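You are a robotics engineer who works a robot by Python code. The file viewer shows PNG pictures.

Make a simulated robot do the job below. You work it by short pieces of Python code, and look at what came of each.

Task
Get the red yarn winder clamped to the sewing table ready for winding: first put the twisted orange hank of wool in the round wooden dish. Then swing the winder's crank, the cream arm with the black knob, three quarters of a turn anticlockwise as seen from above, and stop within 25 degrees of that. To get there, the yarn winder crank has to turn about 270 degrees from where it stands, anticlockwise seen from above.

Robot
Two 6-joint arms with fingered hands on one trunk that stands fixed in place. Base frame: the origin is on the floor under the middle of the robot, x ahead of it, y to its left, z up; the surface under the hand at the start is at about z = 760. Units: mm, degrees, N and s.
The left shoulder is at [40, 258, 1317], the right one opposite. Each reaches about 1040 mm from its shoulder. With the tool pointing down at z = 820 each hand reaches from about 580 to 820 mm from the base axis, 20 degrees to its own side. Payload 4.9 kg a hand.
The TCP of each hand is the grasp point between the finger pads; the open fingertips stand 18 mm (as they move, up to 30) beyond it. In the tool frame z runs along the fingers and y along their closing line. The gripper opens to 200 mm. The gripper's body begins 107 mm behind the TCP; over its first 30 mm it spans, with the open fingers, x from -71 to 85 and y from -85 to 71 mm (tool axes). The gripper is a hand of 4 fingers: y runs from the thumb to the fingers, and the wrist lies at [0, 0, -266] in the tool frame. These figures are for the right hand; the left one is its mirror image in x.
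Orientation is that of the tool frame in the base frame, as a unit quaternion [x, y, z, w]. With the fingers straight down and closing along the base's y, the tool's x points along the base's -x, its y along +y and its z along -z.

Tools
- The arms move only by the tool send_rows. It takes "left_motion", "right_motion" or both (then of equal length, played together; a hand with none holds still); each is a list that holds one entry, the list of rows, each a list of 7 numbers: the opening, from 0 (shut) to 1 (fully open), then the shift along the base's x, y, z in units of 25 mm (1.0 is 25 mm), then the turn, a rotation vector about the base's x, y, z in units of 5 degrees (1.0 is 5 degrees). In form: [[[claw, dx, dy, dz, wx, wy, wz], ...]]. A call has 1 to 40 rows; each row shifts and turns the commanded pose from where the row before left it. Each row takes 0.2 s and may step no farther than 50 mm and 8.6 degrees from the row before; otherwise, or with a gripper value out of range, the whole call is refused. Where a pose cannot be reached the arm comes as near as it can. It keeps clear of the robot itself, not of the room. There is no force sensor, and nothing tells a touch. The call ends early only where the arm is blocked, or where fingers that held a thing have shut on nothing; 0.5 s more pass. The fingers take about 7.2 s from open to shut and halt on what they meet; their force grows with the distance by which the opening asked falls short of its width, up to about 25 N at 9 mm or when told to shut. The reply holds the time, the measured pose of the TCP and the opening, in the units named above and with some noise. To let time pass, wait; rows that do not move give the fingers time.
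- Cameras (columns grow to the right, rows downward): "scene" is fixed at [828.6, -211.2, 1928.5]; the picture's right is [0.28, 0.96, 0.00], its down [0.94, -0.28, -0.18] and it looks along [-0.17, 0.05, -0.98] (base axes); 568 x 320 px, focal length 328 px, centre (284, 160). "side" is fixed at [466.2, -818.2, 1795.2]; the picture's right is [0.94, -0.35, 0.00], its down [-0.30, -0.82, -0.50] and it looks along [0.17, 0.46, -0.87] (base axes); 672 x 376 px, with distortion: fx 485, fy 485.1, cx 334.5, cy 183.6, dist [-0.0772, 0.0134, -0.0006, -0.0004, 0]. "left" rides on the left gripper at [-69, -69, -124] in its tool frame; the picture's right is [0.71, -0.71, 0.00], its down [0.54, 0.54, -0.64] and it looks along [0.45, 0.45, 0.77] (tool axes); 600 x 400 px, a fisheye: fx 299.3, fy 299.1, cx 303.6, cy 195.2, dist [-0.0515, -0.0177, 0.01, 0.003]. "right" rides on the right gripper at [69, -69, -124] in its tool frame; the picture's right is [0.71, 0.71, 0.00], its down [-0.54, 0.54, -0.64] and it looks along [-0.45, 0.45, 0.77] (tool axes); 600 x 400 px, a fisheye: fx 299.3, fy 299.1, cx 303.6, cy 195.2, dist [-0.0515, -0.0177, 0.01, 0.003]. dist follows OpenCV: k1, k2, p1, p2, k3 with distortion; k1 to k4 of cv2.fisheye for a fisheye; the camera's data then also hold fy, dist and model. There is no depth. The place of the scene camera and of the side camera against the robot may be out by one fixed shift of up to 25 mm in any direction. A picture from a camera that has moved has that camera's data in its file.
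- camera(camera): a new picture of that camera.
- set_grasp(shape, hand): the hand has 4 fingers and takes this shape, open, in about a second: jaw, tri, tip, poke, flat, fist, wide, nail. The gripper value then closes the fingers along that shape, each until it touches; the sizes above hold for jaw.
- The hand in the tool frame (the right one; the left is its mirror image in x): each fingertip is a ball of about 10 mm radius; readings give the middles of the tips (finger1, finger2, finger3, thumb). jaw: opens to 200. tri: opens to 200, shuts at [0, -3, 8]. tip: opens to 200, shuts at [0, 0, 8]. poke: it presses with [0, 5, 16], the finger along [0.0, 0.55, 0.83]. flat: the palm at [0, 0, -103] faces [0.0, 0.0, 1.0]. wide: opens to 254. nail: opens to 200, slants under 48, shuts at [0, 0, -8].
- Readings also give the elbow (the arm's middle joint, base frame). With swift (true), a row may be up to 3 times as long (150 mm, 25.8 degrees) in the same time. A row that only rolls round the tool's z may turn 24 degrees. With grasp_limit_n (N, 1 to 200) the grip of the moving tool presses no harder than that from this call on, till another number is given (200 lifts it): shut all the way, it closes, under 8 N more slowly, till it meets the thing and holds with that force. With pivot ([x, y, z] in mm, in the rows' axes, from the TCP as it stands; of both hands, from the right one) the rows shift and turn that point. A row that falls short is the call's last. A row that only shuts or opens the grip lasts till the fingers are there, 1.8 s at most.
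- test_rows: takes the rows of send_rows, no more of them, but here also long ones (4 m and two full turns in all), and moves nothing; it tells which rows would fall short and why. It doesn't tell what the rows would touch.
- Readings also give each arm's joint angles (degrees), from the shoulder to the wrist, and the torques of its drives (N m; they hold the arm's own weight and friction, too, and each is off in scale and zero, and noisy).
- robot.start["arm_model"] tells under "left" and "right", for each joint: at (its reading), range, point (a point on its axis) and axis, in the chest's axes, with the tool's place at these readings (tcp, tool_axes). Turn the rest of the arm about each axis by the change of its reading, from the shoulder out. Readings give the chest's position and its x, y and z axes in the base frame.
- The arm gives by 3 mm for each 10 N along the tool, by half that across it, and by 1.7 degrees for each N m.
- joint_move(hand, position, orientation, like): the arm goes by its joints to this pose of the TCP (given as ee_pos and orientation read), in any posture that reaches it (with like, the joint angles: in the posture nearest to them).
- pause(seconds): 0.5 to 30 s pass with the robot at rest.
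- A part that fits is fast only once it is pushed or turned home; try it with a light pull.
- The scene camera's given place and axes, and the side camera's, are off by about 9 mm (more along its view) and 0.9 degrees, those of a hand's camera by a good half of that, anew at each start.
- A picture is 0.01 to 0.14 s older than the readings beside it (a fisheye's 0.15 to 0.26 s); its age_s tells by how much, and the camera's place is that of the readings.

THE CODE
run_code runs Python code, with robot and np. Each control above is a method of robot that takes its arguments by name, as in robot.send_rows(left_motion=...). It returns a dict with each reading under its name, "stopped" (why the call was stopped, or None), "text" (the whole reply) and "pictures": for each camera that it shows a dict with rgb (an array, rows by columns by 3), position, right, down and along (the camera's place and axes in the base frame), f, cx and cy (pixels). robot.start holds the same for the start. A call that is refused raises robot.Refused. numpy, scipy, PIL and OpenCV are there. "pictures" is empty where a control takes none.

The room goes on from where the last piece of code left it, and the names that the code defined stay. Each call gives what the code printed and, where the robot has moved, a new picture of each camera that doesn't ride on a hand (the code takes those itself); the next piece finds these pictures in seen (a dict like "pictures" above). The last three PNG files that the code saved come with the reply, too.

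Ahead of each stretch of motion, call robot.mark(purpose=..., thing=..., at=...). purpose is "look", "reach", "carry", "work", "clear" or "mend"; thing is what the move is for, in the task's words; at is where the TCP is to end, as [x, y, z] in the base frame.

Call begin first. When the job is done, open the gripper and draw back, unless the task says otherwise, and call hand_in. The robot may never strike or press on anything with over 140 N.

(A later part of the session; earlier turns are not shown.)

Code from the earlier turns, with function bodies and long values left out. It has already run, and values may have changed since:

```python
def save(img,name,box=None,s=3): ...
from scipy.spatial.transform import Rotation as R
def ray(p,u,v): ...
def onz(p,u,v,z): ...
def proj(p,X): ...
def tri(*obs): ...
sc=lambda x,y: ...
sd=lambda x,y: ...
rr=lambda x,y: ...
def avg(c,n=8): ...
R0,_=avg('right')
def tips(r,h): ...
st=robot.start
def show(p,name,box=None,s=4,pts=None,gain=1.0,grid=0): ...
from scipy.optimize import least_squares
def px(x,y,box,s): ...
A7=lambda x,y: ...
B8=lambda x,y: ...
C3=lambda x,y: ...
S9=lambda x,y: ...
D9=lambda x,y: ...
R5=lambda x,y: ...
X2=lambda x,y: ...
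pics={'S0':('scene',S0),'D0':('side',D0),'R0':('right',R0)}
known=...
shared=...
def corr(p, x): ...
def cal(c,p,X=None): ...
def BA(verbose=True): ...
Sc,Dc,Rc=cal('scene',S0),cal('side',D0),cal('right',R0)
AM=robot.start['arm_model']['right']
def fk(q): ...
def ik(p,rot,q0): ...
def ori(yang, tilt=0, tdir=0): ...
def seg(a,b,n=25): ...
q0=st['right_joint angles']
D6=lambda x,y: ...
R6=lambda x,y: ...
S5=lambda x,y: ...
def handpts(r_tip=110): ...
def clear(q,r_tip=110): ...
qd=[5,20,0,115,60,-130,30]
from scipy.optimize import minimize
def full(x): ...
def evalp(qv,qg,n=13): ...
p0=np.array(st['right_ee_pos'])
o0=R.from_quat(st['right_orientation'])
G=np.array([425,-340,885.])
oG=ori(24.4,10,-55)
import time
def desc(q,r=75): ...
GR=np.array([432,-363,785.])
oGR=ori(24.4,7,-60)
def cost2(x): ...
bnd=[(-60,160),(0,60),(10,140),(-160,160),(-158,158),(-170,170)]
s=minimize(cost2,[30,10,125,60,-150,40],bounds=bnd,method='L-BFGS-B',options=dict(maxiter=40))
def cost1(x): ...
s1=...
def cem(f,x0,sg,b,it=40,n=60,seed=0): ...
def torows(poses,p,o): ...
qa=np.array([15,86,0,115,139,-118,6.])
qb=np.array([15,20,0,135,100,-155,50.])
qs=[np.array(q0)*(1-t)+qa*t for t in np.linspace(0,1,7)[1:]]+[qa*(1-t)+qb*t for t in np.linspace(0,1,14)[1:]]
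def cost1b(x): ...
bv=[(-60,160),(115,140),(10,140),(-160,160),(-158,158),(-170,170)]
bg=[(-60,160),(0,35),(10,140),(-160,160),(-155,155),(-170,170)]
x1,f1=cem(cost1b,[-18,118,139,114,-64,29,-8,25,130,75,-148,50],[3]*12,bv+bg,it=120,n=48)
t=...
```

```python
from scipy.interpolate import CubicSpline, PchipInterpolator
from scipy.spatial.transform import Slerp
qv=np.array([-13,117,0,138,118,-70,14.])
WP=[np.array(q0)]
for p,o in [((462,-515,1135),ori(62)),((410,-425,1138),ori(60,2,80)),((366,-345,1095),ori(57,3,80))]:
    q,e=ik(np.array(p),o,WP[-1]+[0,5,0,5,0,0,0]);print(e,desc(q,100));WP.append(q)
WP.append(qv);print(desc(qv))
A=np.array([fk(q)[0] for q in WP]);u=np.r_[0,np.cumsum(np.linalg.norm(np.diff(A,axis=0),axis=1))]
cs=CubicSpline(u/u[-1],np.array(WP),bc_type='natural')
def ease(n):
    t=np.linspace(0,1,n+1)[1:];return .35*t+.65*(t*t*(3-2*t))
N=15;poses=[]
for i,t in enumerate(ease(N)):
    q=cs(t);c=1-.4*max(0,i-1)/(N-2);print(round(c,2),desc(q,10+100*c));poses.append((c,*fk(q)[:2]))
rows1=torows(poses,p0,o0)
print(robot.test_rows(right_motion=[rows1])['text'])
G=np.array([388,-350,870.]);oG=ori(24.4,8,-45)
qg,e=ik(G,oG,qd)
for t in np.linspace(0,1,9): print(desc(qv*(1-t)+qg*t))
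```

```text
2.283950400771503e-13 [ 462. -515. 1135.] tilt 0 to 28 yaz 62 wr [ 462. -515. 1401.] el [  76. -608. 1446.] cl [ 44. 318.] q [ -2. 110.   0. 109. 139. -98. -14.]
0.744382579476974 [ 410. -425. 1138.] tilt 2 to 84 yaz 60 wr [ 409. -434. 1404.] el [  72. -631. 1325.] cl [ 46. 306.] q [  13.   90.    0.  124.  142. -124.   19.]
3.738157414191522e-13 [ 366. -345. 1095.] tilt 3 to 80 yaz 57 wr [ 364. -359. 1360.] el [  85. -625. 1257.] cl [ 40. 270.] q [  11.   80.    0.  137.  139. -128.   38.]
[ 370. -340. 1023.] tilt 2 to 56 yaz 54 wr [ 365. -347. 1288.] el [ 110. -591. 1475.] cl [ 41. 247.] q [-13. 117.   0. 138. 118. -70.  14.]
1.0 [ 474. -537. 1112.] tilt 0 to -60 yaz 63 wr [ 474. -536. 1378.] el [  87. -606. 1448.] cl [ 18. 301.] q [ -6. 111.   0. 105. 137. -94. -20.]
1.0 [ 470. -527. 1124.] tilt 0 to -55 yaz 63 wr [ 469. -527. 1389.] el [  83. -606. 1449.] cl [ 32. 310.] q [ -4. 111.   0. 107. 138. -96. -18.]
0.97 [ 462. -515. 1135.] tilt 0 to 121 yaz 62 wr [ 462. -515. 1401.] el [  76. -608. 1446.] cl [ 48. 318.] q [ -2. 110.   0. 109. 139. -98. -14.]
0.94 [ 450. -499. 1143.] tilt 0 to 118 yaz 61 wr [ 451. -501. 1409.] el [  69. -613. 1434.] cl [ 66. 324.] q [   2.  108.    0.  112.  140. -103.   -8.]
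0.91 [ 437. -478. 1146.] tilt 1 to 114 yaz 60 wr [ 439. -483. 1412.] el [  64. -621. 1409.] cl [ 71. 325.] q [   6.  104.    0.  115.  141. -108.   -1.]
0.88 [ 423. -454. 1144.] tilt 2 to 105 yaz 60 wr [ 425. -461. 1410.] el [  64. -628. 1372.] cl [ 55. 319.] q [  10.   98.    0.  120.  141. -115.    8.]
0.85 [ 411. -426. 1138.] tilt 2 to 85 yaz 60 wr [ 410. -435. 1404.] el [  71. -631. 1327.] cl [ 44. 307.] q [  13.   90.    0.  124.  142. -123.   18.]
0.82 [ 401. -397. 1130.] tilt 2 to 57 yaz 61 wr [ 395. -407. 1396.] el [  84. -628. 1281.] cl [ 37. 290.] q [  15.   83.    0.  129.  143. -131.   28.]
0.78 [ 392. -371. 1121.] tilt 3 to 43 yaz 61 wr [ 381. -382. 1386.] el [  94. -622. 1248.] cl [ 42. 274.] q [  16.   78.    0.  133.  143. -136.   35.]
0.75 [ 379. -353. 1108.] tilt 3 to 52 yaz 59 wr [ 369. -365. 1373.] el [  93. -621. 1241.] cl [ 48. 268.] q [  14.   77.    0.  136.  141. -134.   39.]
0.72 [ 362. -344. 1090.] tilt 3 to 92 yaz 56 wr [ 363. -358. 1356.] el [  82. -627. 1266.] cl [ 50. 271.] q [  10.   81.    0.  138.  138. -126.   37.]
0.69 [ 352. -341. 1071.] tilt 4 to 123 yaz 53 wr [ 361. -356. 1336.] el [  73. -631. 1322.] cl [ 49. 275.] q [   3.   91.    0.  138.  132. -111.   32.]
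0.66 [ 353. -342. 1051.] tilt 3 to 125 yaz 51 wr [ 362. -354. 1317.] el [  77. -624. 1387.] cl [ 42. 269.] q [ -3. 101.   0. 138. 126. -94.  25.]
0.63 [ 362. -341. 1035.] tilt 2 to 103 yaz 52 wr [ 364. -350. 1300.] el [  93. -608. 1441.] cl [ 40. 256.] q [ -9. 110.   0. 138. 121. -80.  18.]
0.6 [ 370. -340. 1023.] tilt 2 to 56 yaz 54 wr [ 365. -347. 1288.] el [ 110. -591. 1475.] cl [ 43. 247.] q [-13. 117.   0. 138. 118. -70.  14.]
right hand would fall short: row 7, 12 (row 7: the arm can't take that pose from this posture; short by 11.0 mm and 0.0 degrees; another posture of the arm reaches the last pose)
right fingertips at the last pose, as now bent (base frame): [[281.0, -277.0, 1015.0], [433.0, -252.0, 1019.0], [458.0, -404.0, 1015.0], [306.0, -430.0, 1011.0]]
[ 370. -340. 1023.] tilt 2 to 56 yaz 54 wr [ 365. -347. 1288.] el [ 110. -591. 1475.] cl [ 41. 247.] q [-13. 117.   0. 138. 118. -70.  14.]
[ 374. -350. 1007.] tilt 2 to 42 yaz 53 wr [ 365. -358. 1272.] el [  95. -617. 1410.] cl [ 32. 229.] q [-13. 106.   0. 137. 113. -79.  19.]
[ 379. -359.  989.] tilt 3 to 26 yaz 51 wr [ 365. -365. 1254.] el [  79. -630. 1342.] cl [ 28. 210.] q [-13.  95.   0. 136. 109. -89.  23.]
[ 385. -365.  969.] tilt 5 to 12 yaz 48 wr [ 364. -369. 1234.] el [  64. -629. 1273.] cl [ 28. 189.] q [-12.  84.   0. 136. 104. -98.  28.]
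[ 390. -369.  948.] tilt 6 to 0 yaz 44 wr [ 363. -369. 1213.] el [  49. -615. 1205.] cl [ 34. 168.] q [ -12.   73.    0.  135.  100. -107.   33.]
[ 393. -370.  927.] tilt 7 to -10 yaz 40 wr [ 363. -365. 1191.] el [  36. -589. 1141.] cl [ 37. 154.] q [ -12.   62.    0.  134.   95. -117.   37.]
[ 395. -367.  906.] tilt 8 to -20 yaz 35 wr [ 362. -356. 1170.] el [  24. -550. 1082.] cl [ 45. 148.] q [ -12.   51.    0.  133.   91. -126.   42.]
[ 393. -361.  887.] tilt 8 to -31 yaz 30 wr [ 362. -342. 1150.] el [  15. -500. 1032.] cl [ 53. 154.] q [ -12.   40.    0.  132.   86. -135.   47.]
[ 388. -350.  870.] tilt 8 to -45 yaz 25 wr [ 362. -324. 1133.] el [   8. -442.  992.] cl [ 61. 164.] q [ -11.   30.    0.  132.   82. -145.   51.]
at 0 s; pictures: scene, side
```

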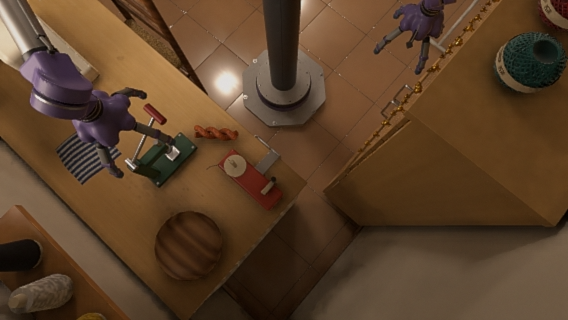

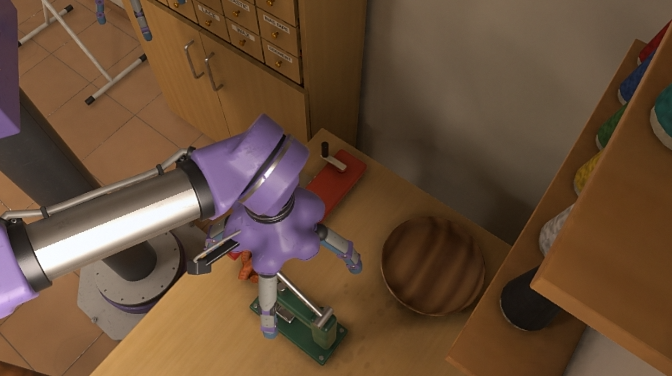

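```python
def byw(wy,wz,j2,o,qi):
    def f(x):
        q=np.array([x[0],j2,0,*x[1:]]);a,b,pts,_=fk(q)
        return np.r_[pts[5][1]-wy,pts[5][2]-wz,200*(b*o.inv()).as_rotvec()]
    s=least_squares(f,np.array(qi)[[0,3,4,5,6]]);return np.array([s.x[0],j2,0,*s.x[1:]])
WP=[np.array(q0)]
for wy,wz,j2,o in [(-515,1402,113,ori(63)),(-430,1410,118,ori(63,1,80)),(-352,1365,121,ori(62,3,90)),(-339,1290,120,ori(60,2,85))]:
    WP.append(byw(wy,wz,j2,o,WP[-1]))
qv=WP[-1]
A=np.array([fk(q)[0] for q in WP]);u=np.r_[0,np.cumsum(np.linalg.norm(np.diff(A,axis=0),axis=1))]
cs=CubicSpline(u/u[-1],np.array(WP),bc_type='natural')
N=15;poses=[]
for i,t in enumerate(ease(N)):
    q=cs(t);c=1-.4*max(0,i-1)/(N-2);print(round(c,2),desc(q,10+100*c));poses.append((c,*fk(q)[:2]))
rows1=torows(poses,p0,o0)
print(robot.test_rows(right_motion=[rows1])['text'])
G=np.array([380,-346,870.]);oG=ori(24.4,8,-45)
qg,e=ik(G,oG,qd)
for t in np.linspace(0,1,9): print(desc(qv*(1-t)+qg*t))
```

```text
1.0 [ 475. -537. 1113.] tilt 0 to -168 yaz 63 wr [ 475. -537. 1379.] el [  88. -605. 1450.] cl [ 18. 301.] q [ -6. 112.   0. 105. 137. -93. -21.]
1.0 [ 471. -527. 1125.] tilt 0 to 135 yaz 63 wr [ 471. -527. 1391.] el [  85. -604. 1455.] cl [ 32. 311.] q [ -5. 112.   0. 107. 139. -95. -19.]
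0.97 [ 466. -514. 1137.] tilt 0 to -21 yaz 63 wr [ 466. -514. 1403.] el [  81. -601. 1461.] cl [ 48. 321.] q [ -3. 113.   0. 109. 140. -96. -17.]
0.94 [ 459. -495. 1146.] tilt 0 to 23 yaz 63 wr [ 459. -496. 1411.] el [  77. -598. 1469.] cl [ 65. 327.] q [ -2. 114.   0. 111. 141. -96. -15.]
0.91 [ 450. -472. 1149.] tilt 0 to 59 yaz 63 wr [ 450. -473. 1415.] el [  75. -595. 1478.] cl [ 70. 329.] q [ -1. 116.   0. 114. 142. -94. -12.]
0.88 [ 439. -445. 1147.] tilt 1 to 75 yaz 63 wr [ 438. -447. 1413.] el [  73. -590. 1487.] cl [ 50. 328.] q [ -0. 117.   0. 118. 142. -92. -10.]
0.85 [ 425. -415. 1142.] tilt 1 to 82 yaz 63 wr [ 424. -421. 1408.] el [  71. -586. 1495.] cl [ 39. 327.] q [  0. 118.   0. 123. 142. -89.  -8.]
0.82 [ 409. -386. 1136.] tilt 2 to 85 yaz 63 wr [ 408. -396. 1401.] el [  70. -583. 1502.] cl [ 45. 326.] q [  1. 120.   0. 127. 141. -86.  -5.]
0.78 [ 393. -362. 1126.] tilt 3 to 88 yaz 63 wr [ 392. -375. 1391.] el [  70. -580. 1507.] cl [ 52. 323.] q [  1. 120.   0. 131. 140. -82.  -3.]
0.75 [ 380. -345. 1112.] tilt 3 to 89 yaz 62 wr [ 380. -359. 1377.] el [  73. -578. 1509.] cl [ 59. 317.] q [ -0. 121.   0. 134. 138. -79.  -1.]
0.72 [ 372. -336. 1093.] tilt 3 to 90 yaz 62 wr [ 372. -349. 1358.] el [  81. -578. 1508.] cl [ 62. 305.] q [ -2. 121.   0. 137. 134. -76.   1.]
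0.69 [ 367. -332. 1072.] tilt 3 to 90 yaz 61 wr [ 367. -344. 1338.] el [  91. -579. 1504.] cl [ 63. 290.] q [ -5. 121.   0. 138. 130. -73.   3.]
0.66 [ 365. -331. 1052.] tilt 2 to 88 yaz 61 wr [ 364. -341. 1318.] el [ 101. -580. 1499.] cl [ 61. 275.] q [ -9. 120.   0. 139. 126. -70.   5.]
0.63 [ 362. -330. 1036.] tilt 2 to 86 yaz 60 wr [ 362. -340. 1301.] el [ 109. -581. 1495.] cl [ 59. 262.] q [-11. 120.   0. 139. 122. -68.   7.]
0.6 [ 361. -330. 1024.] tilt 2 to 85 yaz 60 wr [ 360. -339. 1290.] el [ 115. -581. 1491.] cl [ 61. 254.] q [-13. 120.   0. 139. 119. -67.   8.]
every row is in reach
right fingertips at the last pose, as now bent (base frame): [[266.0, -276.0, 1018.0], [415.0, -236.0, 1021.0], [455.0, -385.0, 1016.0], [305.0, -426.0, 1013.0]]
[ 361. -330. 1024.] tilt 2 to 85 yaz 60 wr [ 360. -339. 1290.] el [ 115. -581. 1491.] cl [ 59. 254.] q [-13. 120.   0. 139. 119. -67.   8.]
[ 364. -340. 1009.] tilt 2 to 68 yaz 58 wr [ 360. -350. 1274.] el [  99. -612. 1426.] cl [ 49. 236.] q [-13. 109.   0. 138. 115. -77.  13.]
[ 370. -349.  991.] tilt 3 to 44 yaz 56 wr [ 360. -359. 1256.] el [  83. -628. 1356.] cl [ 42. 217.] q [-13.  97.   0. 138. 110. -87.  19.]
[ 376. -356.  971.] tilt 4 to 23 yaz 52 wr [ 359. -363. 1236.] el [  66. -630. 1284.] cl [ 40. 195.] q [-13.  86.   0. 137. 105. -96.  24.]
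[ 382. -361.  950.] tilt 5 to 7 yaz 48 wr [ 358. -364. 1214.] el [  50. -618. 1213.] cl [ 43. 175.] q [ -13.   75.    0.  136.  100. -106.   30.]
[ 386. -362.  928.] tilt 6 to -5 yaz 43 wr [ 356. -360. 1192.] el [  35. -591. 1146.] cl [ 46. 160.] q [ -13.   63.    0.  135.   96. -116.   35.]
[ 387. -361.  907.] tilt 7 to -17 yaz 37 wr [ 355. -351. 1171.] el [  21. -552. 1085.] cl [ 53. 155.] q [ -13.   52.    0.  134.   91. -126.   41.]
[ 386. -356.  887.] tilt 8 to -30 yaz 31 wr [ 354. -338. 1151.] el [   9. -501. 1033.] cl [ 61. 160.] q [ -13.   41.    0.  134.   86. -135.   46.]
[ 380. -346.  870.] tilt 8 to -45 yaz 25 wr [ 354. -320. 1133.] el [   0. -440.  992.] cl [ 68. 171.] q [ -13.   29.    0.  133.   82. -145.   52.]
at 0 s; pictures: scene, side
```

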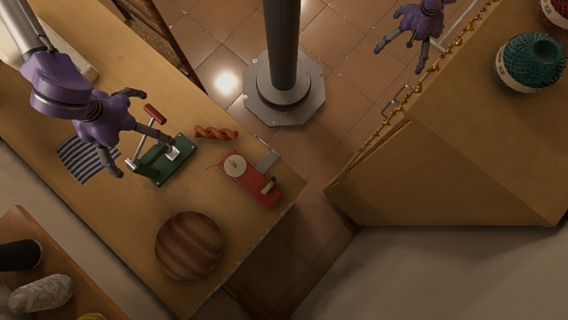

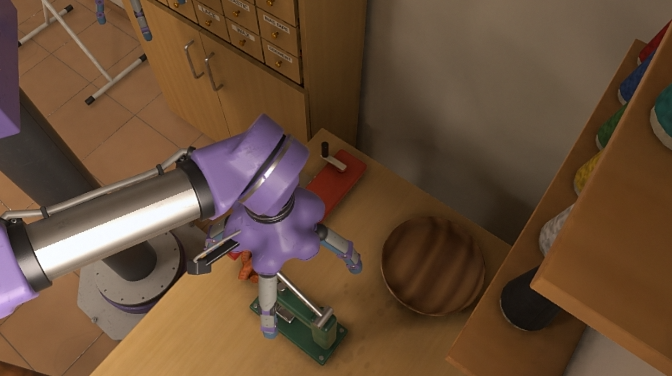

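```python
CMD={'p':p0.copy(),'o':o0,'c':1.0}
def go(poses,**kw):
    rows=torows(poses,CMD['p'],CMD['o'])
    r=robot.send_rows(right_motion=[rows],**kw)
    CMD.update(p=np.array(poses[-1][1],float),o=poses[-1][2],c=poses[-1][0]);rep(r);return r
def rep(r):
    CMD['r']=r
    print('stopped',r['stopped'],'t',r['time_s'])
    print('pos',r['right_ee_pos'],'cmd',CMD['p'],'rot err',np.degrees((R.from_quat(r['right_orientation'])*CMD['o'].inv()).as_rotvec()))
    for k in ('grip_width','fingertips','joint angles','joint torques','elbow'): print(k,r['right_'+k])
robot.mark(purpose='reach',thing='twisted orange hank of wool',at=[430,-368,783])
r1=go(poses)
R1,_=avg('right',5);S1,_=avg('scene',5);D1,_=avg('side',5)
show(cal('right',R1),'a.png',None,2,None,1.3)
```

```text
stopped None t 3.5
pos [358.7, -330.7, 1023.8] cmd [ 360.56 -329.75 1024.36] rot err [-0.02  0.   -0.02]
grip_width 112.9
fingertips [[65.8, 0.4, 7.9], [-0.5, 65.3, 7.8], [-64.1, -0.3, 7.8], [-0.3, -66.5, 8.0]]
joint angles [-13.0, 118.9, 0.0, 139.2, 119.2, -68.3, 8.2]
joint torques [11.09, 13.2, -0.17, -2.3, -0.03, -0.35, 0.34]
elbow [114.3, -584.4, 1484.4]
at 4 s; pictures: scene, side, a.png
```

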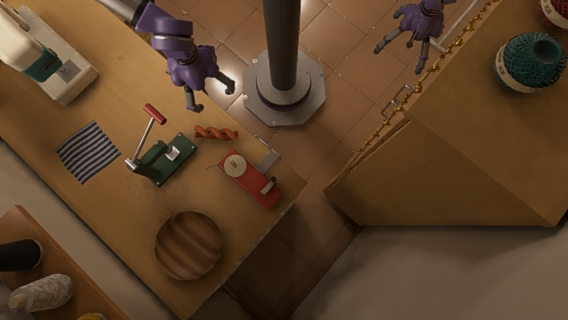

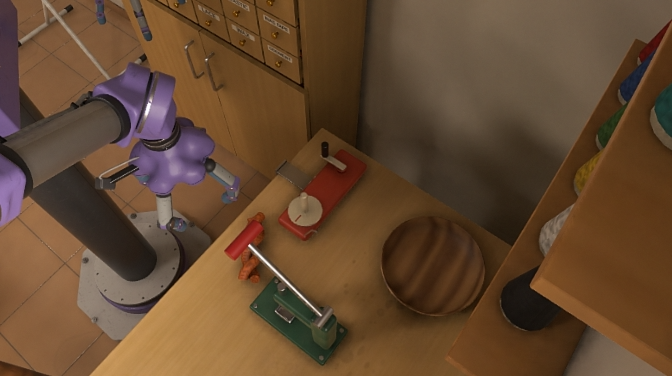

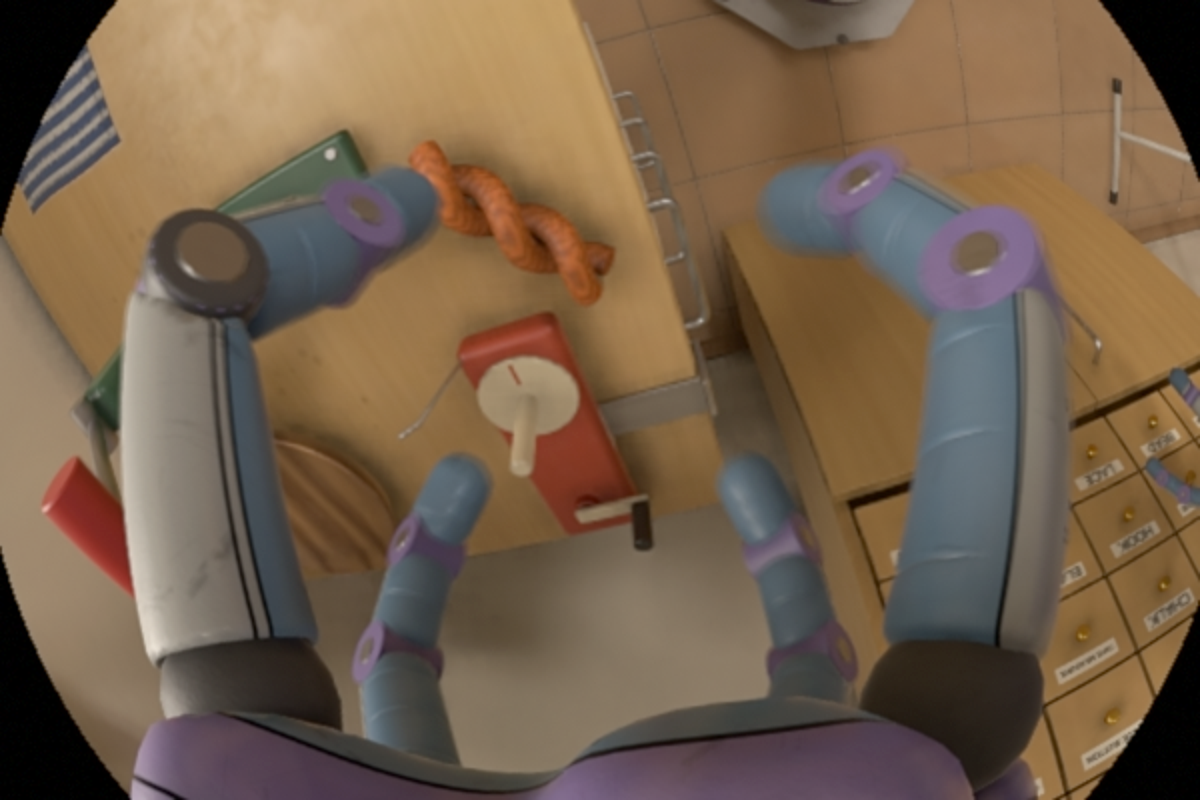

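```python
R1,_=avg('right',6)
R1c=cal('right',R1)
def totool(p,r):
    o=R.from_quat(r['right_orientation']).inv();q=dict(p)
    q['position']=o.apply(p['position']-np.array(r['right_ee_pos']))
    for k in ('right','down','along'): q[k]=o.apply(p[k])
    return q
def onplane(p,u,v,ax,val):
    o,d=ray(p,u,v);return o+d*(val-o[ax])/d[ax]
T0=totool(Rc,st);T1=totool(R1c,r1)
print('open',[onplane(T0,*X2(*a),0,12) for a in [(203,252),(257,127)]],[onplane(T0,*X2(*a),1,-12) for a in [(1003,246),(946,124)]])
print('113',[onplane(T1,*X2(*a),0,12) for a in [(213,255),(364,208)]],[onplane(T1,*X2(*a),1,-12) for a in [(978,253),(858,178)]])
show(R1c,'a.png',(190,50,350,290),5,None,1.4)
show(cal('side',D1),'b.png',(210,120,380,370),4.5,None,1.5)
show(cal('scene',S1),'c.png',(110,0,260,150),7,tips(r1,'right'),1.5)
```

```text
open [array([ 12.  , -90.05, -60.11]), array([  12.  , -103.63,  -23.97])] [array([ 90.68, -12.  , -60.08]), array([103.37, -12.  , -23.81])]
113 [array([ 12.  , -84.5 , -60.43]), array([ 12.  , -70.97, -24.89])] [array([ 85.58, -12.  , -62.99]), array([ 80.62, -12.  , -27.04])]
at 4 s; pictures: a.png, b.png, c.png
```

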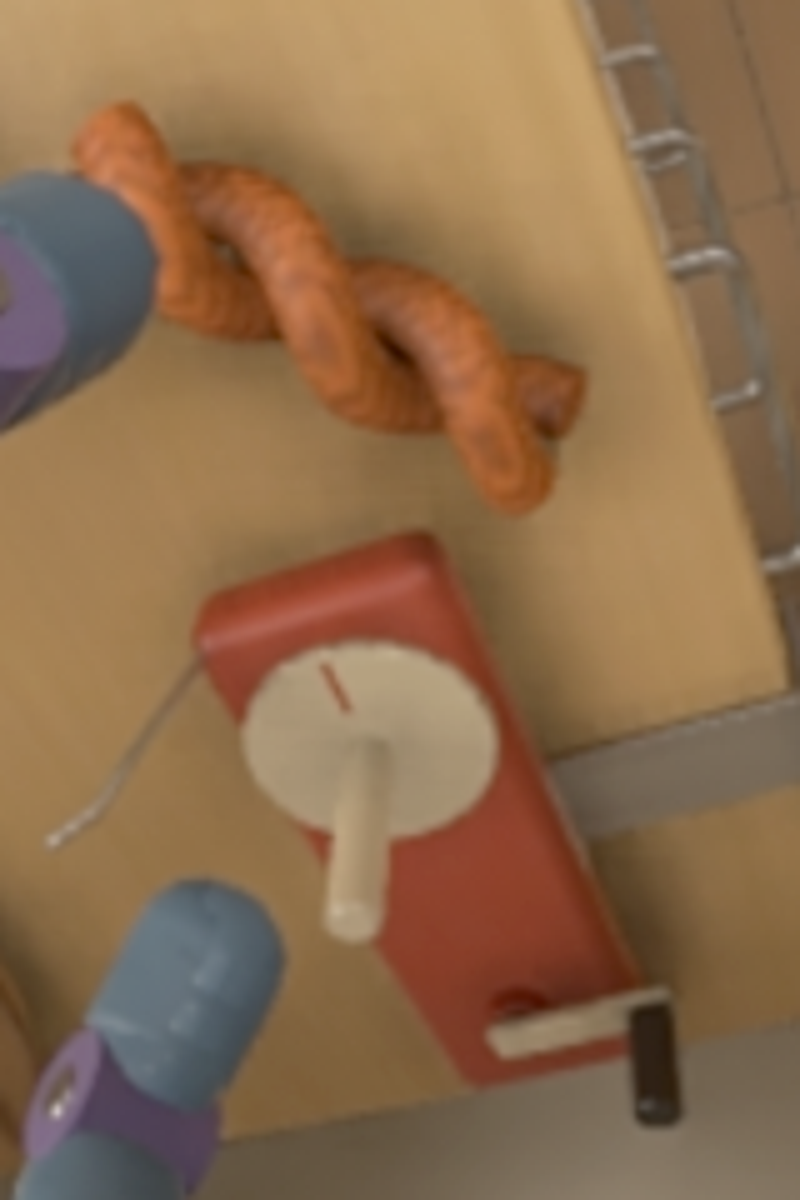

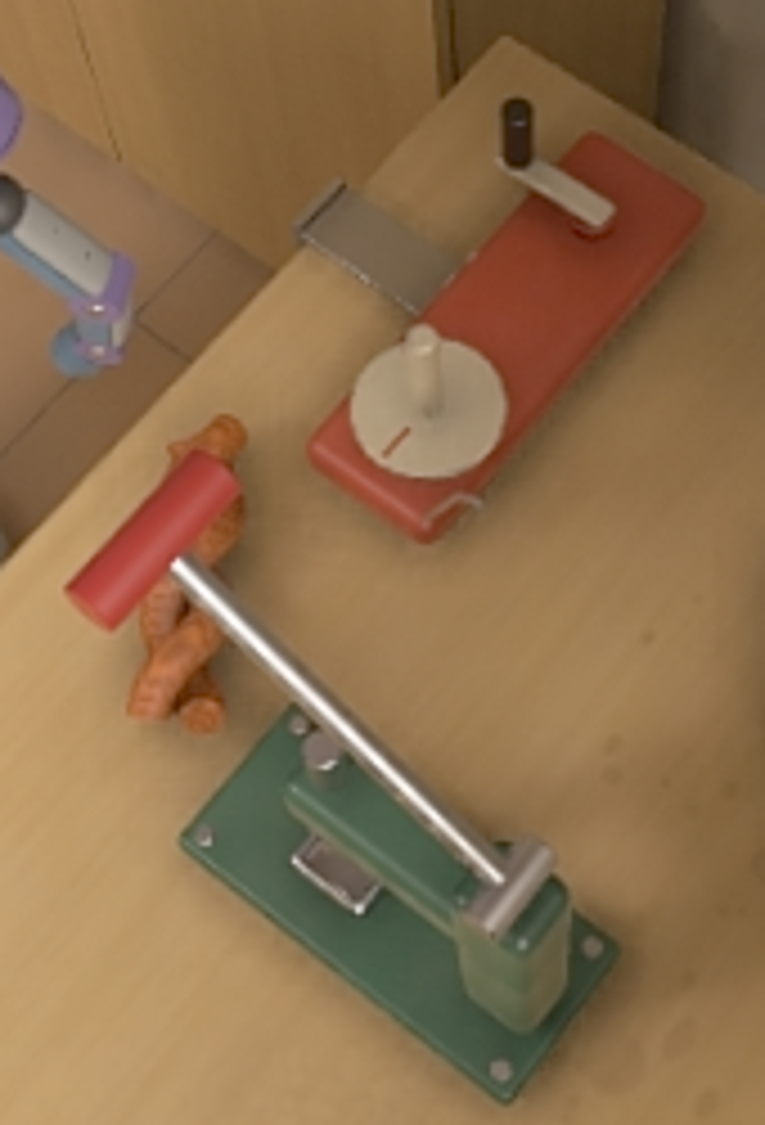

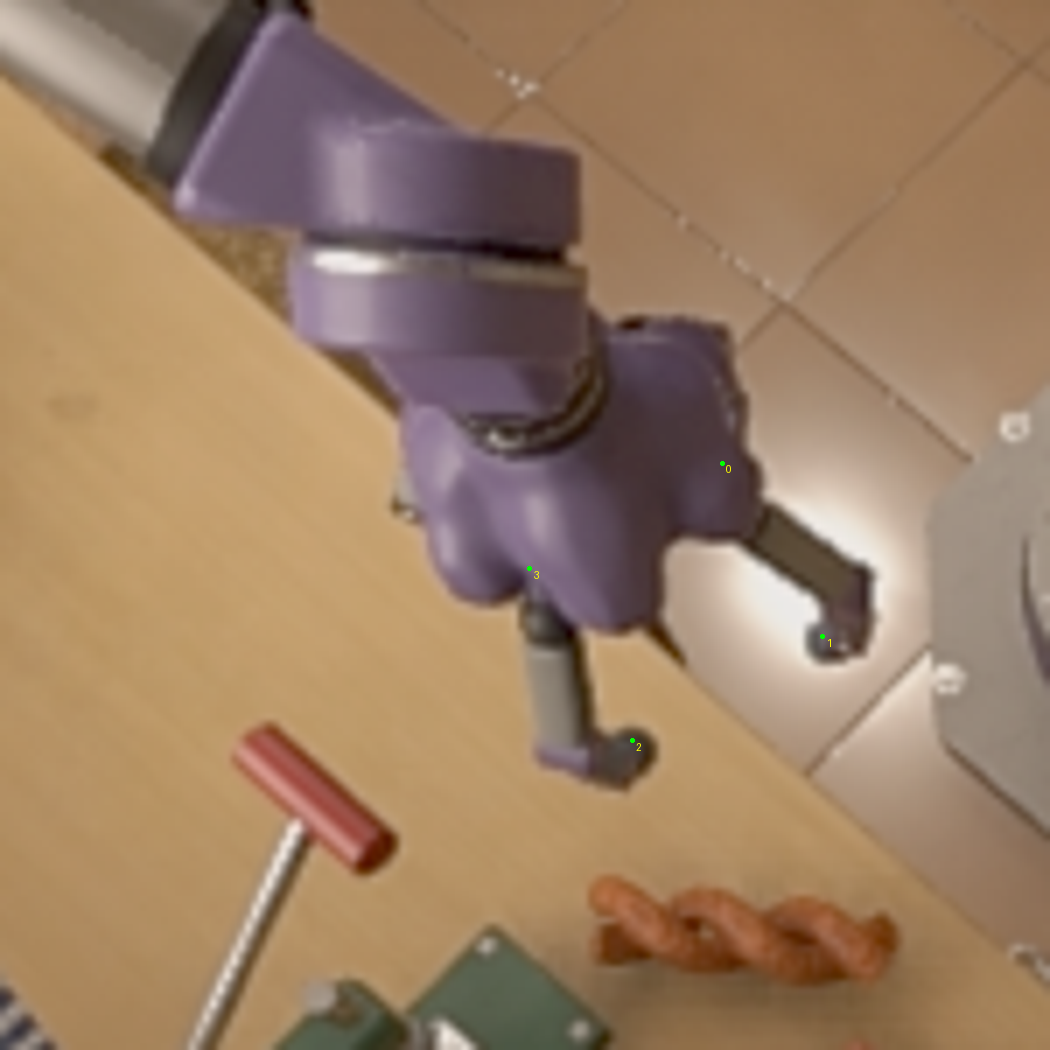

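```python
pics.update(R1=('right',R1),S1=('scene',S1),D1=('side',D1))
Ra=lambda x,y:px(x,y,(190,50),5); Db=lambda x,y:px(x,y,(210,120),4.5); Sx=lambda x,y:px(x,y,(110,0),7)
T1_=tips(r1,'right')
known+=[('S1',T1_[1],Sx(830,638)),('S1',T1_[2],Sx(632,752))]
shared['s_a'].append(('R1',X2(329,154)))
shared['s_b'].append(('D1',Db(299,726)))
shared['knobtop'].append(('R1',Ra(658,1110)))
shared['armend'].append(('R1',Ra(497,1047)))
shared['spindletop']=[('R1',Ra(354,920)),('D1',Db(422,340)),('S0',S9(425,472))]
shared['disc']=[('R1',Ra(372,742)),('D1',Db(429,407)),('S0',S9(451,503))]
shared['mark']=[('R1',Ra(337,689)),('D1',Db(397,441)),('R0',R5(259,632))]
shared['guide']=[('R1',Ra(50,843)),('D1',Db(481,505)),('S0',S9(193,535)),('R0',R5(68,718))]
W=BA()
R1c=cal('right',R1);Sc=cal('scene',S1);Dc=cal('side',D1);Rc=cal('right',R0)
print('handle',tri((Sc,*Sx(253,740)),(Dc,*Db(88,608)),(Rc,*X2(840,146))),tri((Sc,*Sx(378,856)),(Dc,*Db(216,470)),(Rc,*X2(850,340))))
print('hank ends',tri((Sc,*Sx(598,897)),(Dc,*Db(146,703)),(R1c,*Ra(108,135))),tri((Sc,*Sx(598,943)),(Dc,*Db(202,714))),tri((Sc,*Sx(875,960)),(Dc,*Db(228,428)),(R1c,*Ra(520,490))),tri((Sc,*Sx(885,930)),(R1c,*Ra(570,400))))
qv=np.array(r1['right_joint angles'])
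for t in np.linspace(0,1,9): print(desc(qv*(1-t)+qg*t,70))
```

```text
[ -4.44  -2.4   -2.5    1.1   -0.14  -0.76   0.68  -1.98   9.5   -0.17   0.19  -0.13   2.05   0.91   0.38   0.62  -0.01   0.46 -10.79  -1.73   0.9 ]
[ 0.1  0.6 -0.9  0.1  0.1 -0.2  0.6  0.6  0.3 -0.1 -0.6 -0.3 -0.   0.1 -0.4  0.9  0.1  0.3  0.4 -1.  -0.5  0.6  0.4  0.3  0.7 -1.4  0.8 -0.3 -1.7 -0.1  0.1
 -2.5 -0.2 -0.  -0.2 -0.5 -0.7  0.5  0.  -0.5 -0.3  0.5  0.2 -0.4  0.  -0.2 -0.   0.1 -0.  -0.  -0.3  0.3  0.2  0.6  0.1 -0.3 -0.2 -0.2 -0.9  0.   0.1  0.2
  0.1  0.3  0.9  0.  -0.2  0.1  0.6  0.2 -0.9  1.2  0.   1.4 -0.3  0.4  0.2 -0.2  1.5  0.1 -0.4 -0.5 -0.5 -0.6  0.4 -0.9 -0.  -0.5 -0.6 -0.  -0.2 -0.1  0.7
 -0.  -0.3 -0.6  0.1 -0.   0.4  0.5 -1.  -0.5  0.6 -0.   0.3 -0.1  1.4  0.2]
s_a [ 400.68 -498.52  780.58]
s_b [ 457.81 -461.94  780.13]
s_c [ 552.77 -608.57  781.54]
s_d [ 494.41 -646.05  784.14]
corner [691.25 -97.73 759.34]
knobtop [ 659.38 -211.11  852.29]
hinge [ 514.79 -613.44  959.49]
armend [ 691.41 -260.07  807.2 ]
spindletop [ 569.69 -328.09  866.56]
disc [ 568.77 -327.9   792.84]
mark [ 547.59 -341.76  795.08]
guide [ 568.73 -416.79  858.66]
handle (array([ 400.2, -498.1, 1074.1]), [1.3, 1.0, 0.4]) (array([ 458.2, -461. , 1071.4]), [0.6, 1.0, 0.9])
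hank ends (array([ 392.2, -431.4,  788.8]), [3.6, 1.8, 2.3]) (array([ 415.6, -441.4,  782.5]), [0.1, 0.1]) (array([ 468.3, -304.4,  795.2]), [1.3, 1.6, 0.7]) (array([ 447.1, -295.5,  778. ]), [0.9, 0.9])
[ 360. -331. 1024.] tilt 2 to 85 yaz 60 wr [ 360. -340. 1290.] el [ 113. -585. 1485.] cl [ 60. 253.] q [-13. 119.   0. 139. 119. -68.   8.]
[ 364. -341. 1008.] tilt 2 to 66 yaz 58 wr [ 360. -351. 1274.] el [  97. -614. 1420.] cl [ 49. 235.] q [-13. 108.   0. 138. 114. -78.  14.]
[ 370. -349.  990.] tilt 3 to 42 yaz 56 wr [ 359. -359. 1255.] el [  81. -629. 1351.] cl [ 43. 216.] q [-13.  96.   0. 138. 110. -87.  19.]
[ 376. -356.  970.] tilt 4 to 21 yaz 52 wr [ 359. -363. 1235.] el [  65. -630. 1280.] cl [ 41. 194.] q [-13.  85.   0. 137. 105. -97.  25.]
[ 382. -361.  949.] tilt 5 to 6 yaz 48 wr [ 358. -363. 1214.] el [  49. -617. 1210.] cl [ 44. 174.] q [ -13.   74.    0.  136.  100. -107.   30.]
[ 386. -362.  928.] tilt 6 to -6 yaz 43 wr [ 356. -359. 1192.] el [  34. -590. 1144.] cl [ 46. 160.] q [ -13.   63.    0.  135.   96. -116.   35.]
[ 388. -361.  907.] tilt 7 to -18 yaz 37 wr [ 355. -351. 1171.] el [  21. -551. 1084.] cl [ 53. 155.] q [ -13.   52.    0.  134.   91. -126.   41.]
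[ 386. -355.  887.] tilt 8 to -30 yaz 31 wr [ 354. -337. 1151.] el [   9. -500. 1033.] cl [ 64. 161.] q [ -13.   40.    0.  134.   86. -135.   46.]
[ 380. -346.  870.] tilt 8 to -45 yaz 25 wr [ 354. -320. 1133.] el [   0. -440.  992.] cl [ 70. 171.] q [ -13.   29.    0.  133.   82. -145.   52.]
at 4 s; pictures: none, as the robot has not moved
```

```python
robot.mark(purpose='reach',thing='twisted orange hank of wool',at=[430,-368,785])
r2=robot.joint_move(hand='right',position=G.tolist(),orientation=oG.as_quat().tolist(),like=qg.tolist())
CMD.update(p=G.copy(),o=oG);rep(r2)
robot.camera(camera='right')
S2,_=avg('scene',5);D2,_=avg('side',5);R2,_=avg('right',6)
HK=np.array([[404,-437,782],[458,-300,782],[431,-368,782]])
show(cal('right',R2),'a.png',None,2,HK,1.3)
```

```text
stopped None t 9.3
pos [380.0, -347.2, 870.0] cmd [ 380. -346.  870.] rot err [ 1.09 -0.13  0.29]
grip_width 119.9
fingertips [[70.0, 0.2, 7.7], [0.0, 70.1, 7.7], [-70.3, 0.1, 8.3], [-0.7, -70.2, 8.3]]
joint angles [-47.5, 147.8, 0.0, 132.9, 69.4, -30.0, 76.1]
joint torques [17.4, 5.74, -0.62, -0.06, -0.1, -0.56, 0.19]
elbow [293.8, -455.9, 1505.0]
at 9 s; pictures: scene, side, a.png
```

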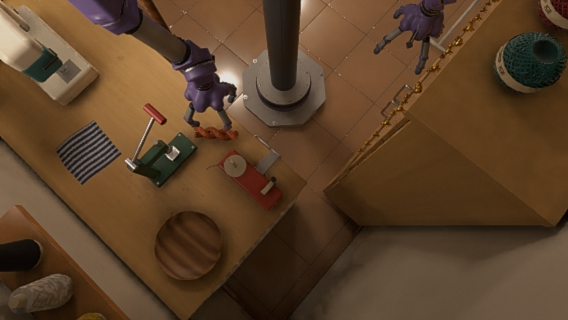

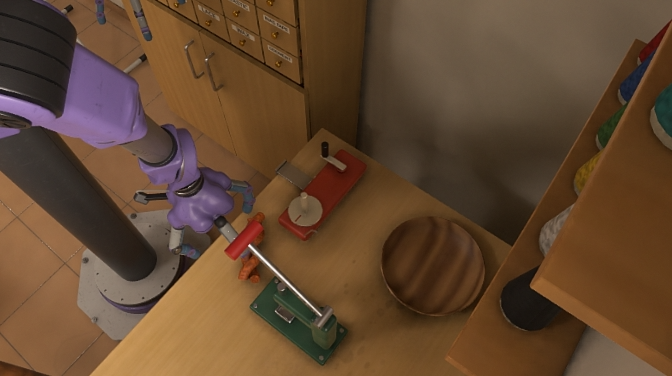

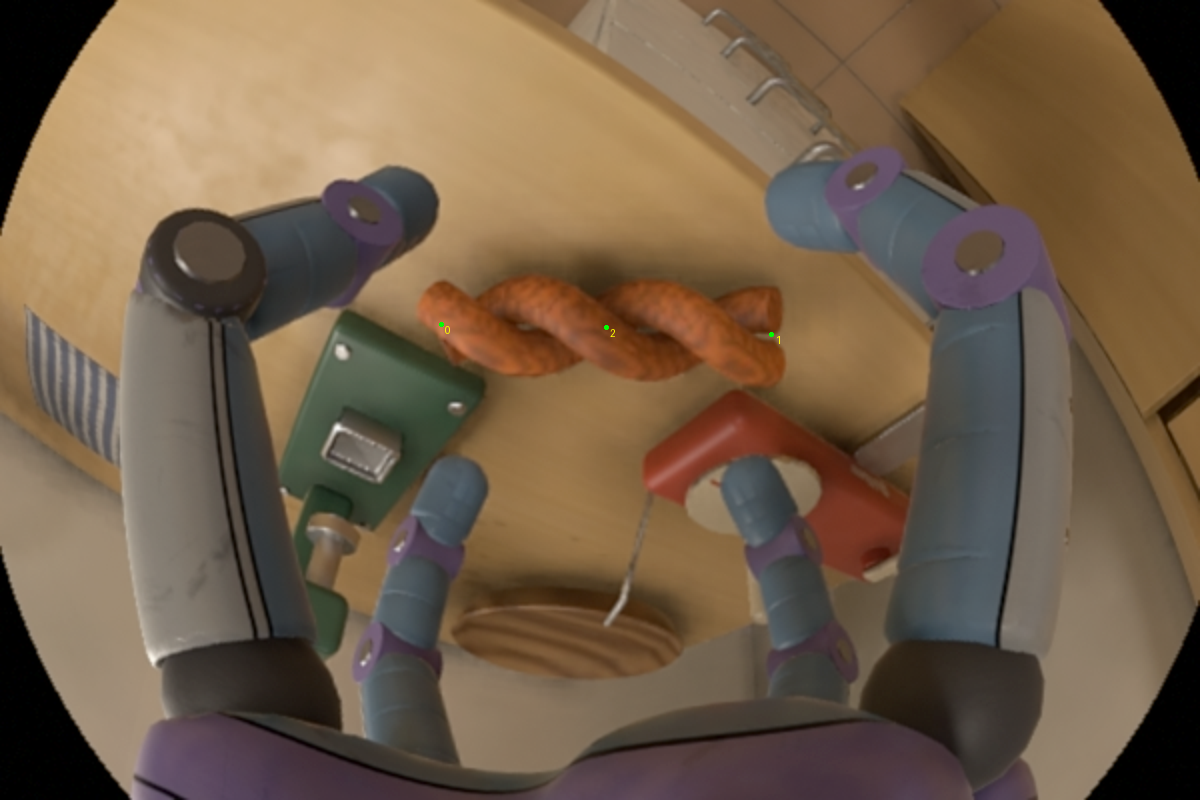

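```python
print(r2['text']);print(qg)
def line(p1,o1,n,c0=None,c1=None,p=None,o=None):
    p=CMD['p'] if p is None else np.array(p,float);o=CMD['o'] if o is None else o
    c0=CMD['c'] if c0 is None else c0;c1=c0 if c1 is None else c1
    rv=(o1*o.inv()).as_rotvec()
    return [(c0+(c1-c0)*t,p+(np.array(p1)-p)*t,R.from_rotvec(rv*t)*o) for t in ease(n)]
def test(poses): return robot.test_rows(right_motion=[torows(poses,CMD['p'],CMD['o'])])['text'].split('\n')[0]
for p,o in [((431,-368,788),ori(24.4,7,-60)),((431,-368,788),ori(24.4,0,-20)),((431,-368,788),ori(24.4,10,-20)),((431,-368,788),ori(24.4,10,10)),((431,-368,788),ori(24.4,15,0)),((659,-211,840),ori(24.4)),((782,-530,800),ori(-20,25,-65))]:
    print(p,test(line(p,o,12)))
    for qi in (r2['right_joint angles'],qd):
        q,e=ik(np.array(p),o,qi);print('   ',round(e,1),desc(q,70))
```

```text
time_s: 9.3
left_ee_pos: [327.2, 363.4, 893.4]
left_orientation: [0.0, 1.0, 0.0, 0.0]
left_grip_width: 199.5
left_shape: jaw
left_fingertips: [[-109.6, 0.5, 8.3], [0.2, 110.4, 8.1], [109.9, 1.0, 7.8], [0.0, -110.0, 7.7]]
left_joint angles: [-27.8, 87.3, 0.0, 136.8, -138.0, 87.0, -65.9]
left_joint torques: [7.8, 13.89, -0.5, 3.52, -0.17, 0.13, -0.09]
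left_elbow: [62.5, 630.7, 1285.6]
right_ee_pos: [380.0, -347.2, 870.0]
right_orientation: [0.539, 0.84, -0.006, 0.064]
right_grip_width: 119.9
right_shape: jaw
right_fingertips: [[70.0, 0.2, 7.7], [0.0, 70.1, 7.7], [-70.3, 0.1, 8.3], [-0.7, -70.2, 8.3]]
right_joint angles: [-47.5, 147.8, 0.0, 132.9, 69.4, -30.0, 76.1]
right_joint torques: [17.4, 5.74, -0.62, -0.06, -0.1, -0.56, 0.19]
right_elbow: [293.8, -455.9, 1505.0]
chest position: [-0.7, -0.5, 1317.3]
chest axes: [[1.0, 0.0, 0.0001], [0.0, 1.0, 0.0], [-0.0001, 0.0, 1.0]]
[ -12.69   29.23    0.    132.89   81.52 -144.99   51.74]
(431, -368, 788) every row is in reach
    25.5 [ 423. -381.  794.] tilt 6 to -10 yaz 25 wr [ 394. -376. 1058.] el [ 329. -461. 1442.] cl [31. 88.] q [-61. 147.   0. 118.  62. -18.  72.]
    0.0 [ 431. -368.  788.] tilt 7 to -60 yaz 24 wr [ 415. -340. 1052.] el [  28. -391.  967.] cl [ 55. 116.] q [  -7.   21.    0.  116.   63. -131.   31.]
(431, -368, 788) every row is in reach
    16.3 [ 426. -376.  792.] tilt 4 to 57 yaz 24 wr [ 416. -390. 1057.] el [ 330. -461. 1440.] cl [ 9. 66.] q [-61. 147.   0. 114.  97. -14.  35.]
    0.0 [ 431. -368.  788.] tilt 0 to 101 yaz 24 wr [ 431. -368. 1054.] el [  42. -421.  980.] cl [24. 85.] q [  -5.   26.    0.  112.   75. -133.   34.]
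(431, -368, 788) every row is in reach
    12.0 [ 428. -374.  791.] tilt 11 to -6 yaz 25 wr [ 379. -369. 1052.] el [ 331. -461. 1437.] cl [45. 99.] q [-62. 147.   0. 120.  41. -21.  95.]
    0.0 [ 431. -368.  788.] tilt 10 to -20 yaz 25 wr [ 388. -352. 1050.] el [   1. -426.  984.] cl [ 53. 117.] q [ -12.   27.    0.  119.   61. -117.   27.]
(431, -368, 788) every row is in reach
    0.0 [ 431. -368.  788.] tilt 10 to 10 yaz 25 wr [ 386. -376. 1050.] el [ 330. -464. 1435.] cl [38. 91.] q [-62. 147.   0. 118.  40. -17.  93.]
    0.0 [ 431. -368.  788.] tilt 10 to 10 yaz 25 wr [ 386. -376. 1050.] el [  -1. -464. 1007.] cl [38. 99.] q [ -14.   33.    0.  118.   67. -110.   26.]
(431, -368, 788) every row is in reach
    0.0 [ 431. -368.  788.] tilt 15 to 0 yaz 25 wr [ 362. -368. 1045.] el [ 329. -469. 1430.] cl [ 51. 106.] q [-63. 146.   0. 121.  25. -26. 111.]
    0.0 [ 431. -368.  788.] tilt 15 to 0 yaz 25 wr [ 362. -368. 1045.] el [ -23. -469. 1013.] cl [ 51. 119.] q [ -18.   34.    0.  121.   60. -101.   24.]
(659, -211, 840) every row is in reach
    176.9 [ 577. -310.  880.] tilt 33 to 50 yaz 20 wr [ 484. -421. 1103.] el [ 318. -461. 1464.] cl [-17.  45.] q [-56. 147.   0. 105.  59.  19.  59.]
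    0.0 [ 659. -211.  840.] tilt 0 to -126 yaz 24 wr [ 659. -211. 1106.] el [ 269. -224. 1022.] cl [248. 233.] q [  33.   -5.    0.   74.   46. -136.   28.]
(782, -530, 800) every row is in reach
    132.3 [ 700. -556.  866.] tilt 29 to -17 yaz -15 wr [ 577. -519. 1099.] el [ 339. -461. 1414.] cl [ 50. 115.] q [-66. 147.   0.  79. 124.  -6.  39.]
    0.0 [ 782. -530.  800.] tilt 25 to -65 yaz -17 wr [ 735. -428. 1041.] el [ 356. -343. 1134.] cl [178.  78.] q [ 55.  13.   0.  25.   9. -79.  36.]
at 9 s; pictures: scene, side
```

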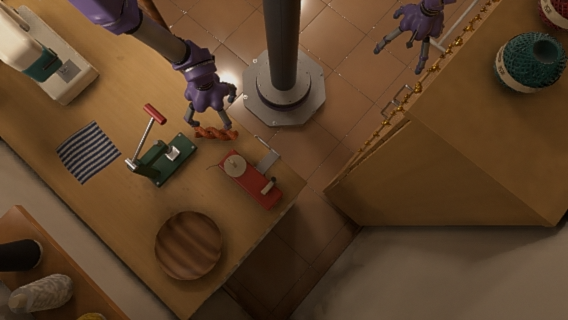

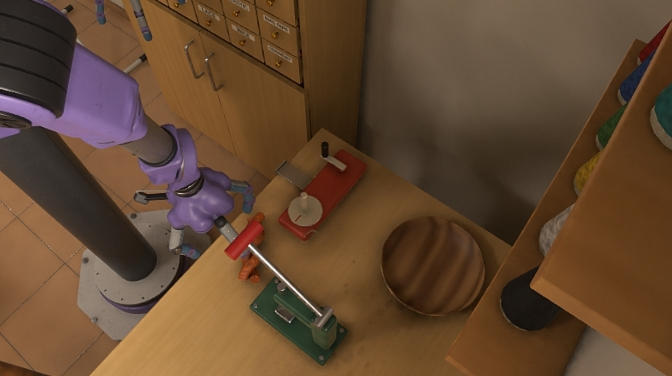

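```python
qn=np.array(r2['right_joint angles'])
print(desc(qn,70))
V=((360,-330,1024),ori(60,2,85)); H=((431,-368,788),ori(24.4,7,-60)); H2=((431,-368,788),ori(24.4,16,5))
print('V',test(line(*V,12)))
print('H,G,V',test(line(*H,8)+line(G,oG,8,p=H[0],o=H[1])+line(*V,12,p=G,o=oG)))
print('H2,G,V',test(line(*H2,8)+line(G,oG,8,p=H2[0],o=H2[1])+line(*V,12,p=G,o=oG)))
for d in (3,6,10,20,40):
    print(d,test([(0.6,G+[0,d,0],oG)]),'|',test([(0.6,G+[0,d,0],oG),(0.6,G,oG)]+line(*V,12)))
print('swing')
for t in np.linspace(0,1,9): print(desc(qn*(1-t)+qg*t,70))
```

```text
[ 380. -347.  870.] tilt 7 to -38 yaz 25 wr [ 353. -325. 1134.] el [ 295. -457. 1506.] cl [ 69. 168.] q [-48. 148.   0. 133.  69. -30.  76.]
V every row is in reach
H,G,V every row is in reach
H2,G,V every row is in reach
3 every row is in reach | every row is in reach
6 every row is in reach | every row is in reach
10 every row is in reach | every row is in reach
20 every row is in reach | every row is in reach
40 every row is in reach | every row is in reach
swing
[ 380. -347.  870.] tilt 7 to -38 yaz 25 wr [ 353. -325. 1134.] el [ 295. -457. 1506.] cl [ 69. 168.] q [-48. 148.   0. 133.  69. -30.  76.]
[ 396. -388.  884.] tilt 13 to -40 yaz 22 wr [ 352. -351. 1143.] el [ 238. -531. 1480.] cl [ 33. 152.] q [-43. 133.   0. 133.  71. -44.  73.]
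[ 400. -421.  891.] tilt 16 to -44 yaz 19 wr [ 347. -370. 1146.] el [ 176. -587. 1434.] cl [  9. 142.] q [-39. 118.   0. 133.  72. -59.  70.]
[ 394. -442.  891.] tilt 17 to -50 yaz 16 wr [ 342. -381. 1145.] el [ 116. -621. 1369.] cl [  8. 135.] q [-34. 103.   0. 133.  74. -73.  67.]
[ 384. -449.  887.] tilt 17 to -54 yaz 15 wr [ 338. -384. 1140.] el [  64. -631. 1292.] cl [ 17. 132.] q [-30.  89.   0. 133.  75. -87.  64.]
[ 375. -441.  879.] tilt 16 to -58 yaz 15 wr [ 337. -379. 1135.] el [  24. -616. 1208.] cl [ 26. 133.] q [ -26.   74.    0.  133.   77. -102.   61.]
[ 370. -419.  871.] tilt 13 to -60 yaz 16 wr [ 339. -366. 1130.] el [   0. -578. 1125.] cl [ 34. 140.] q [ -21.   59.    0.  133.   78. -116.   58.]
[ 371. -387.  867.] tilt 11 to -57 yaz 19 wr [ 345. -346. 1129.] el [  -7. -518. 1051.] cl [ 46. 153.] q [ -17.   44.    0.  133.   80. -131.   55.]
[ 380. -346.  870.] tilt 8 to -45 yaz 25 wr [ 354. -320. 1133.] el [   0. -440.  992.] cl [ 70. 171.] q [ -13.   29.    0.  133.   82. -145.   52.]
at 9 s; pictures: scene, side
```

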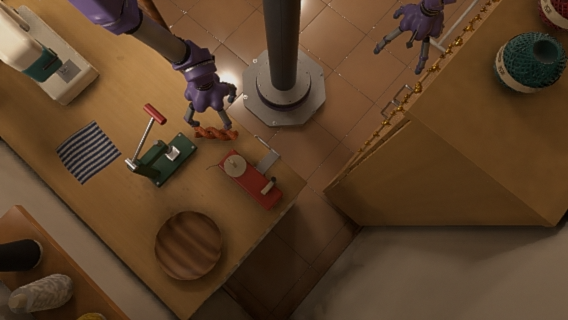

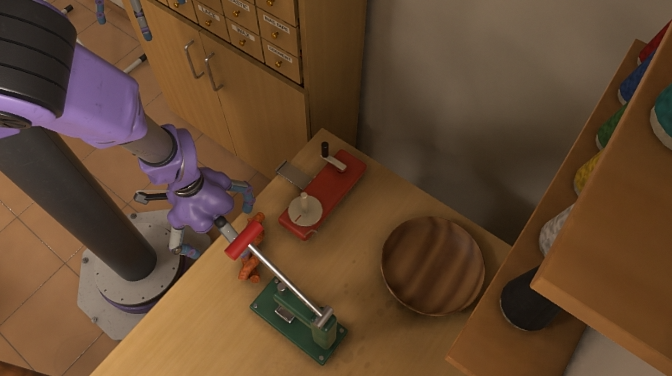

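```python
q,e=ik(np.array(V[0]),V[1],qd);print('V elbow down',e,desc(q))
def allik(p,o,n=30):
    rg=np.random.default_rng(1);out=[]
    lo,hi=np.array(AM['range']).T
    for i in range(n):
        q,e=ik(np.array(p,float),o,rg.uniform(lo,hi))
        if e<2 and not any(np.abs(q-k).max()<3 for k in out): out.append(q)
    return [q.round() for q in out]
for p,o in [((1200,-346,870),oG),((380,-250,870),oG),((380,-200,870),oG),((380,-100,870),oG),((380,0,870),oG),((500,-346,870),oG),((360,-250,1024),ori(60)),((659,-211,840),ori(24.4)),((659,-50,840),ori(24.4))]:
    print(p,test(line(p,o,20)),allik(p,o,12))
C=((659,-211,840),ori(24.4))
print('C,V',test(line(*C,12)+line(*V,20,p=C[0],o=C[1])))
print('C,start',test(line(*C,12)+line(p0,o0,20,p=C[0],o=C[1])),allik(p0,o0))
print(allik(G,oG))
```

```text
V elbow down 3.166518662416826e-13 [ 360. -330. 1024.] tilt 2 to 85 yaz 60 wr [ 359. -339. 1290.] el [  83. -584. 1137.] cl [ 59. 201.] q [   3.   61.    0.  139.  134. -148.   47.]
(1200, -346, 870) right hand would fall short: row 11, 12, 13, 14, 15, 16, 17, 18, 19, 20 (row 11: the arm is stretched; short by 29.0 mm and 0.0 degrees; no clear posture reaches the last pose from here) []
(380, -250, 870) right hand would fall short: row 17, 18, 19 (row 17: the arm would meet the robot's body; short by 4.0 mm and 0.0 degrees; no clear posture reaches the last pose from here; it does with the tool turned by [14.0, -5.0, 2.0] degrees about the base axes) [array([ -11.,  -16.,    0.,  133.,   39., -150.,   22.])]
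(380, -200, 870) right hand would fall short: row 12, 13, 14, 15, 16, 17, 18, 19 (row 12: the arm would meet the robot's body; short by 9.0 mm and 0.0 degrees; no clear posture reaches the last pose from here; it does with the tool turned by [28.0, -10.0, 4.0] degrees about the base axes) []
(380, -100, 870) right hand would fall short: row 8, 9, 10, 11, 12, 13, 14, 15, 16, 17, 18, 19, 20 (row 8: the arm would meet the robot's body; short by 9.0 mm and 0.0 degrees; no clear posture reaches the last pose from here) []
(380, 0, 870) right hand would fall short: row 6, 7, 8, 9, 10, 11, 12, 13, 14, 15, 16, 17, 18, 19, 20 (row 6: the arm would meet the robot's body; short by 6.0 mm and 0.0 degrees; no clear posture reaches the last pose from here) []
(500, -346, 870) every row is in reach [array([   7.,   15.,    0.,  114.,   74., -153.,   44.]), array([  7.,  15.,   0., 114., 126., 153.,  95.])]
(360, -250, 1024) right hand would fall short: row 6, 7, 8, 9, 10, 11, 12, 13, 15, 17, 19 (row 6: joint 5 at its end (1 is at the shoulder); short by 6.0 mm and 1.0 degrees; no clear posture reaches the last pose from here; it does with the tool turned by [14.0, 4.0, 0.0] degrees about the base axes) []
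(659, -211, 840) every row is in reach [array([  33.,   -5.,    0.,   74.,   46., -136.,   28.]), array([ 33.,  -5.,   0.,  74., 124., 136., 106.])]
(659, -50, 840) right hand would fall short: row 9, 10, 11, 12, 13, 14, 15, 16, 17, 18, 19, 20 (row 9: the arm would meet the robot's body; short by 27.0 mm and 1.0 degrees; no clear posture reaches the last pose from here; it does with the tool turned by [14.0, 6.0, 0.0] degrees about the base axes) [array([  36.,  -21.,    0.,   65.,   28., -128.,   30.])]
C,V right hand would fall short: row 19, 20, 21, 22, 23, 24, 25, 26, 27, 28, 29, 30, 31, 32 (row 19: joint 5 at its end (1 is at the shoulder); short by 24.0 mm and 2.0 degrees; another posture of the arm reaches the last pose)
C,start right hand would fall short: row 18, 19, 20, 21, 22, 23, 24, 25, 26, 27, 28, 29, 30, 31 (row 18: joint 5 at its end (1 is at the shoulder); short by 6.0 mm and 0.0 degrees; another posture of the arm reaches the last pose) [array([ -8., 112.,   0., 105., -98.,  92., 104.]), array([ -8., 112.,   0., 105., 137., -92., -22.]), array([  22.,   68.,    0.,  105.,  144., -159.,   22.])]
[array([ -13.,   29.,    0.,  133.,   82., -145.,   52.]), array([-13.,  29.,   0., 133., 146., 145., 116.])]
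at 9 s; pictures: scene, side
```

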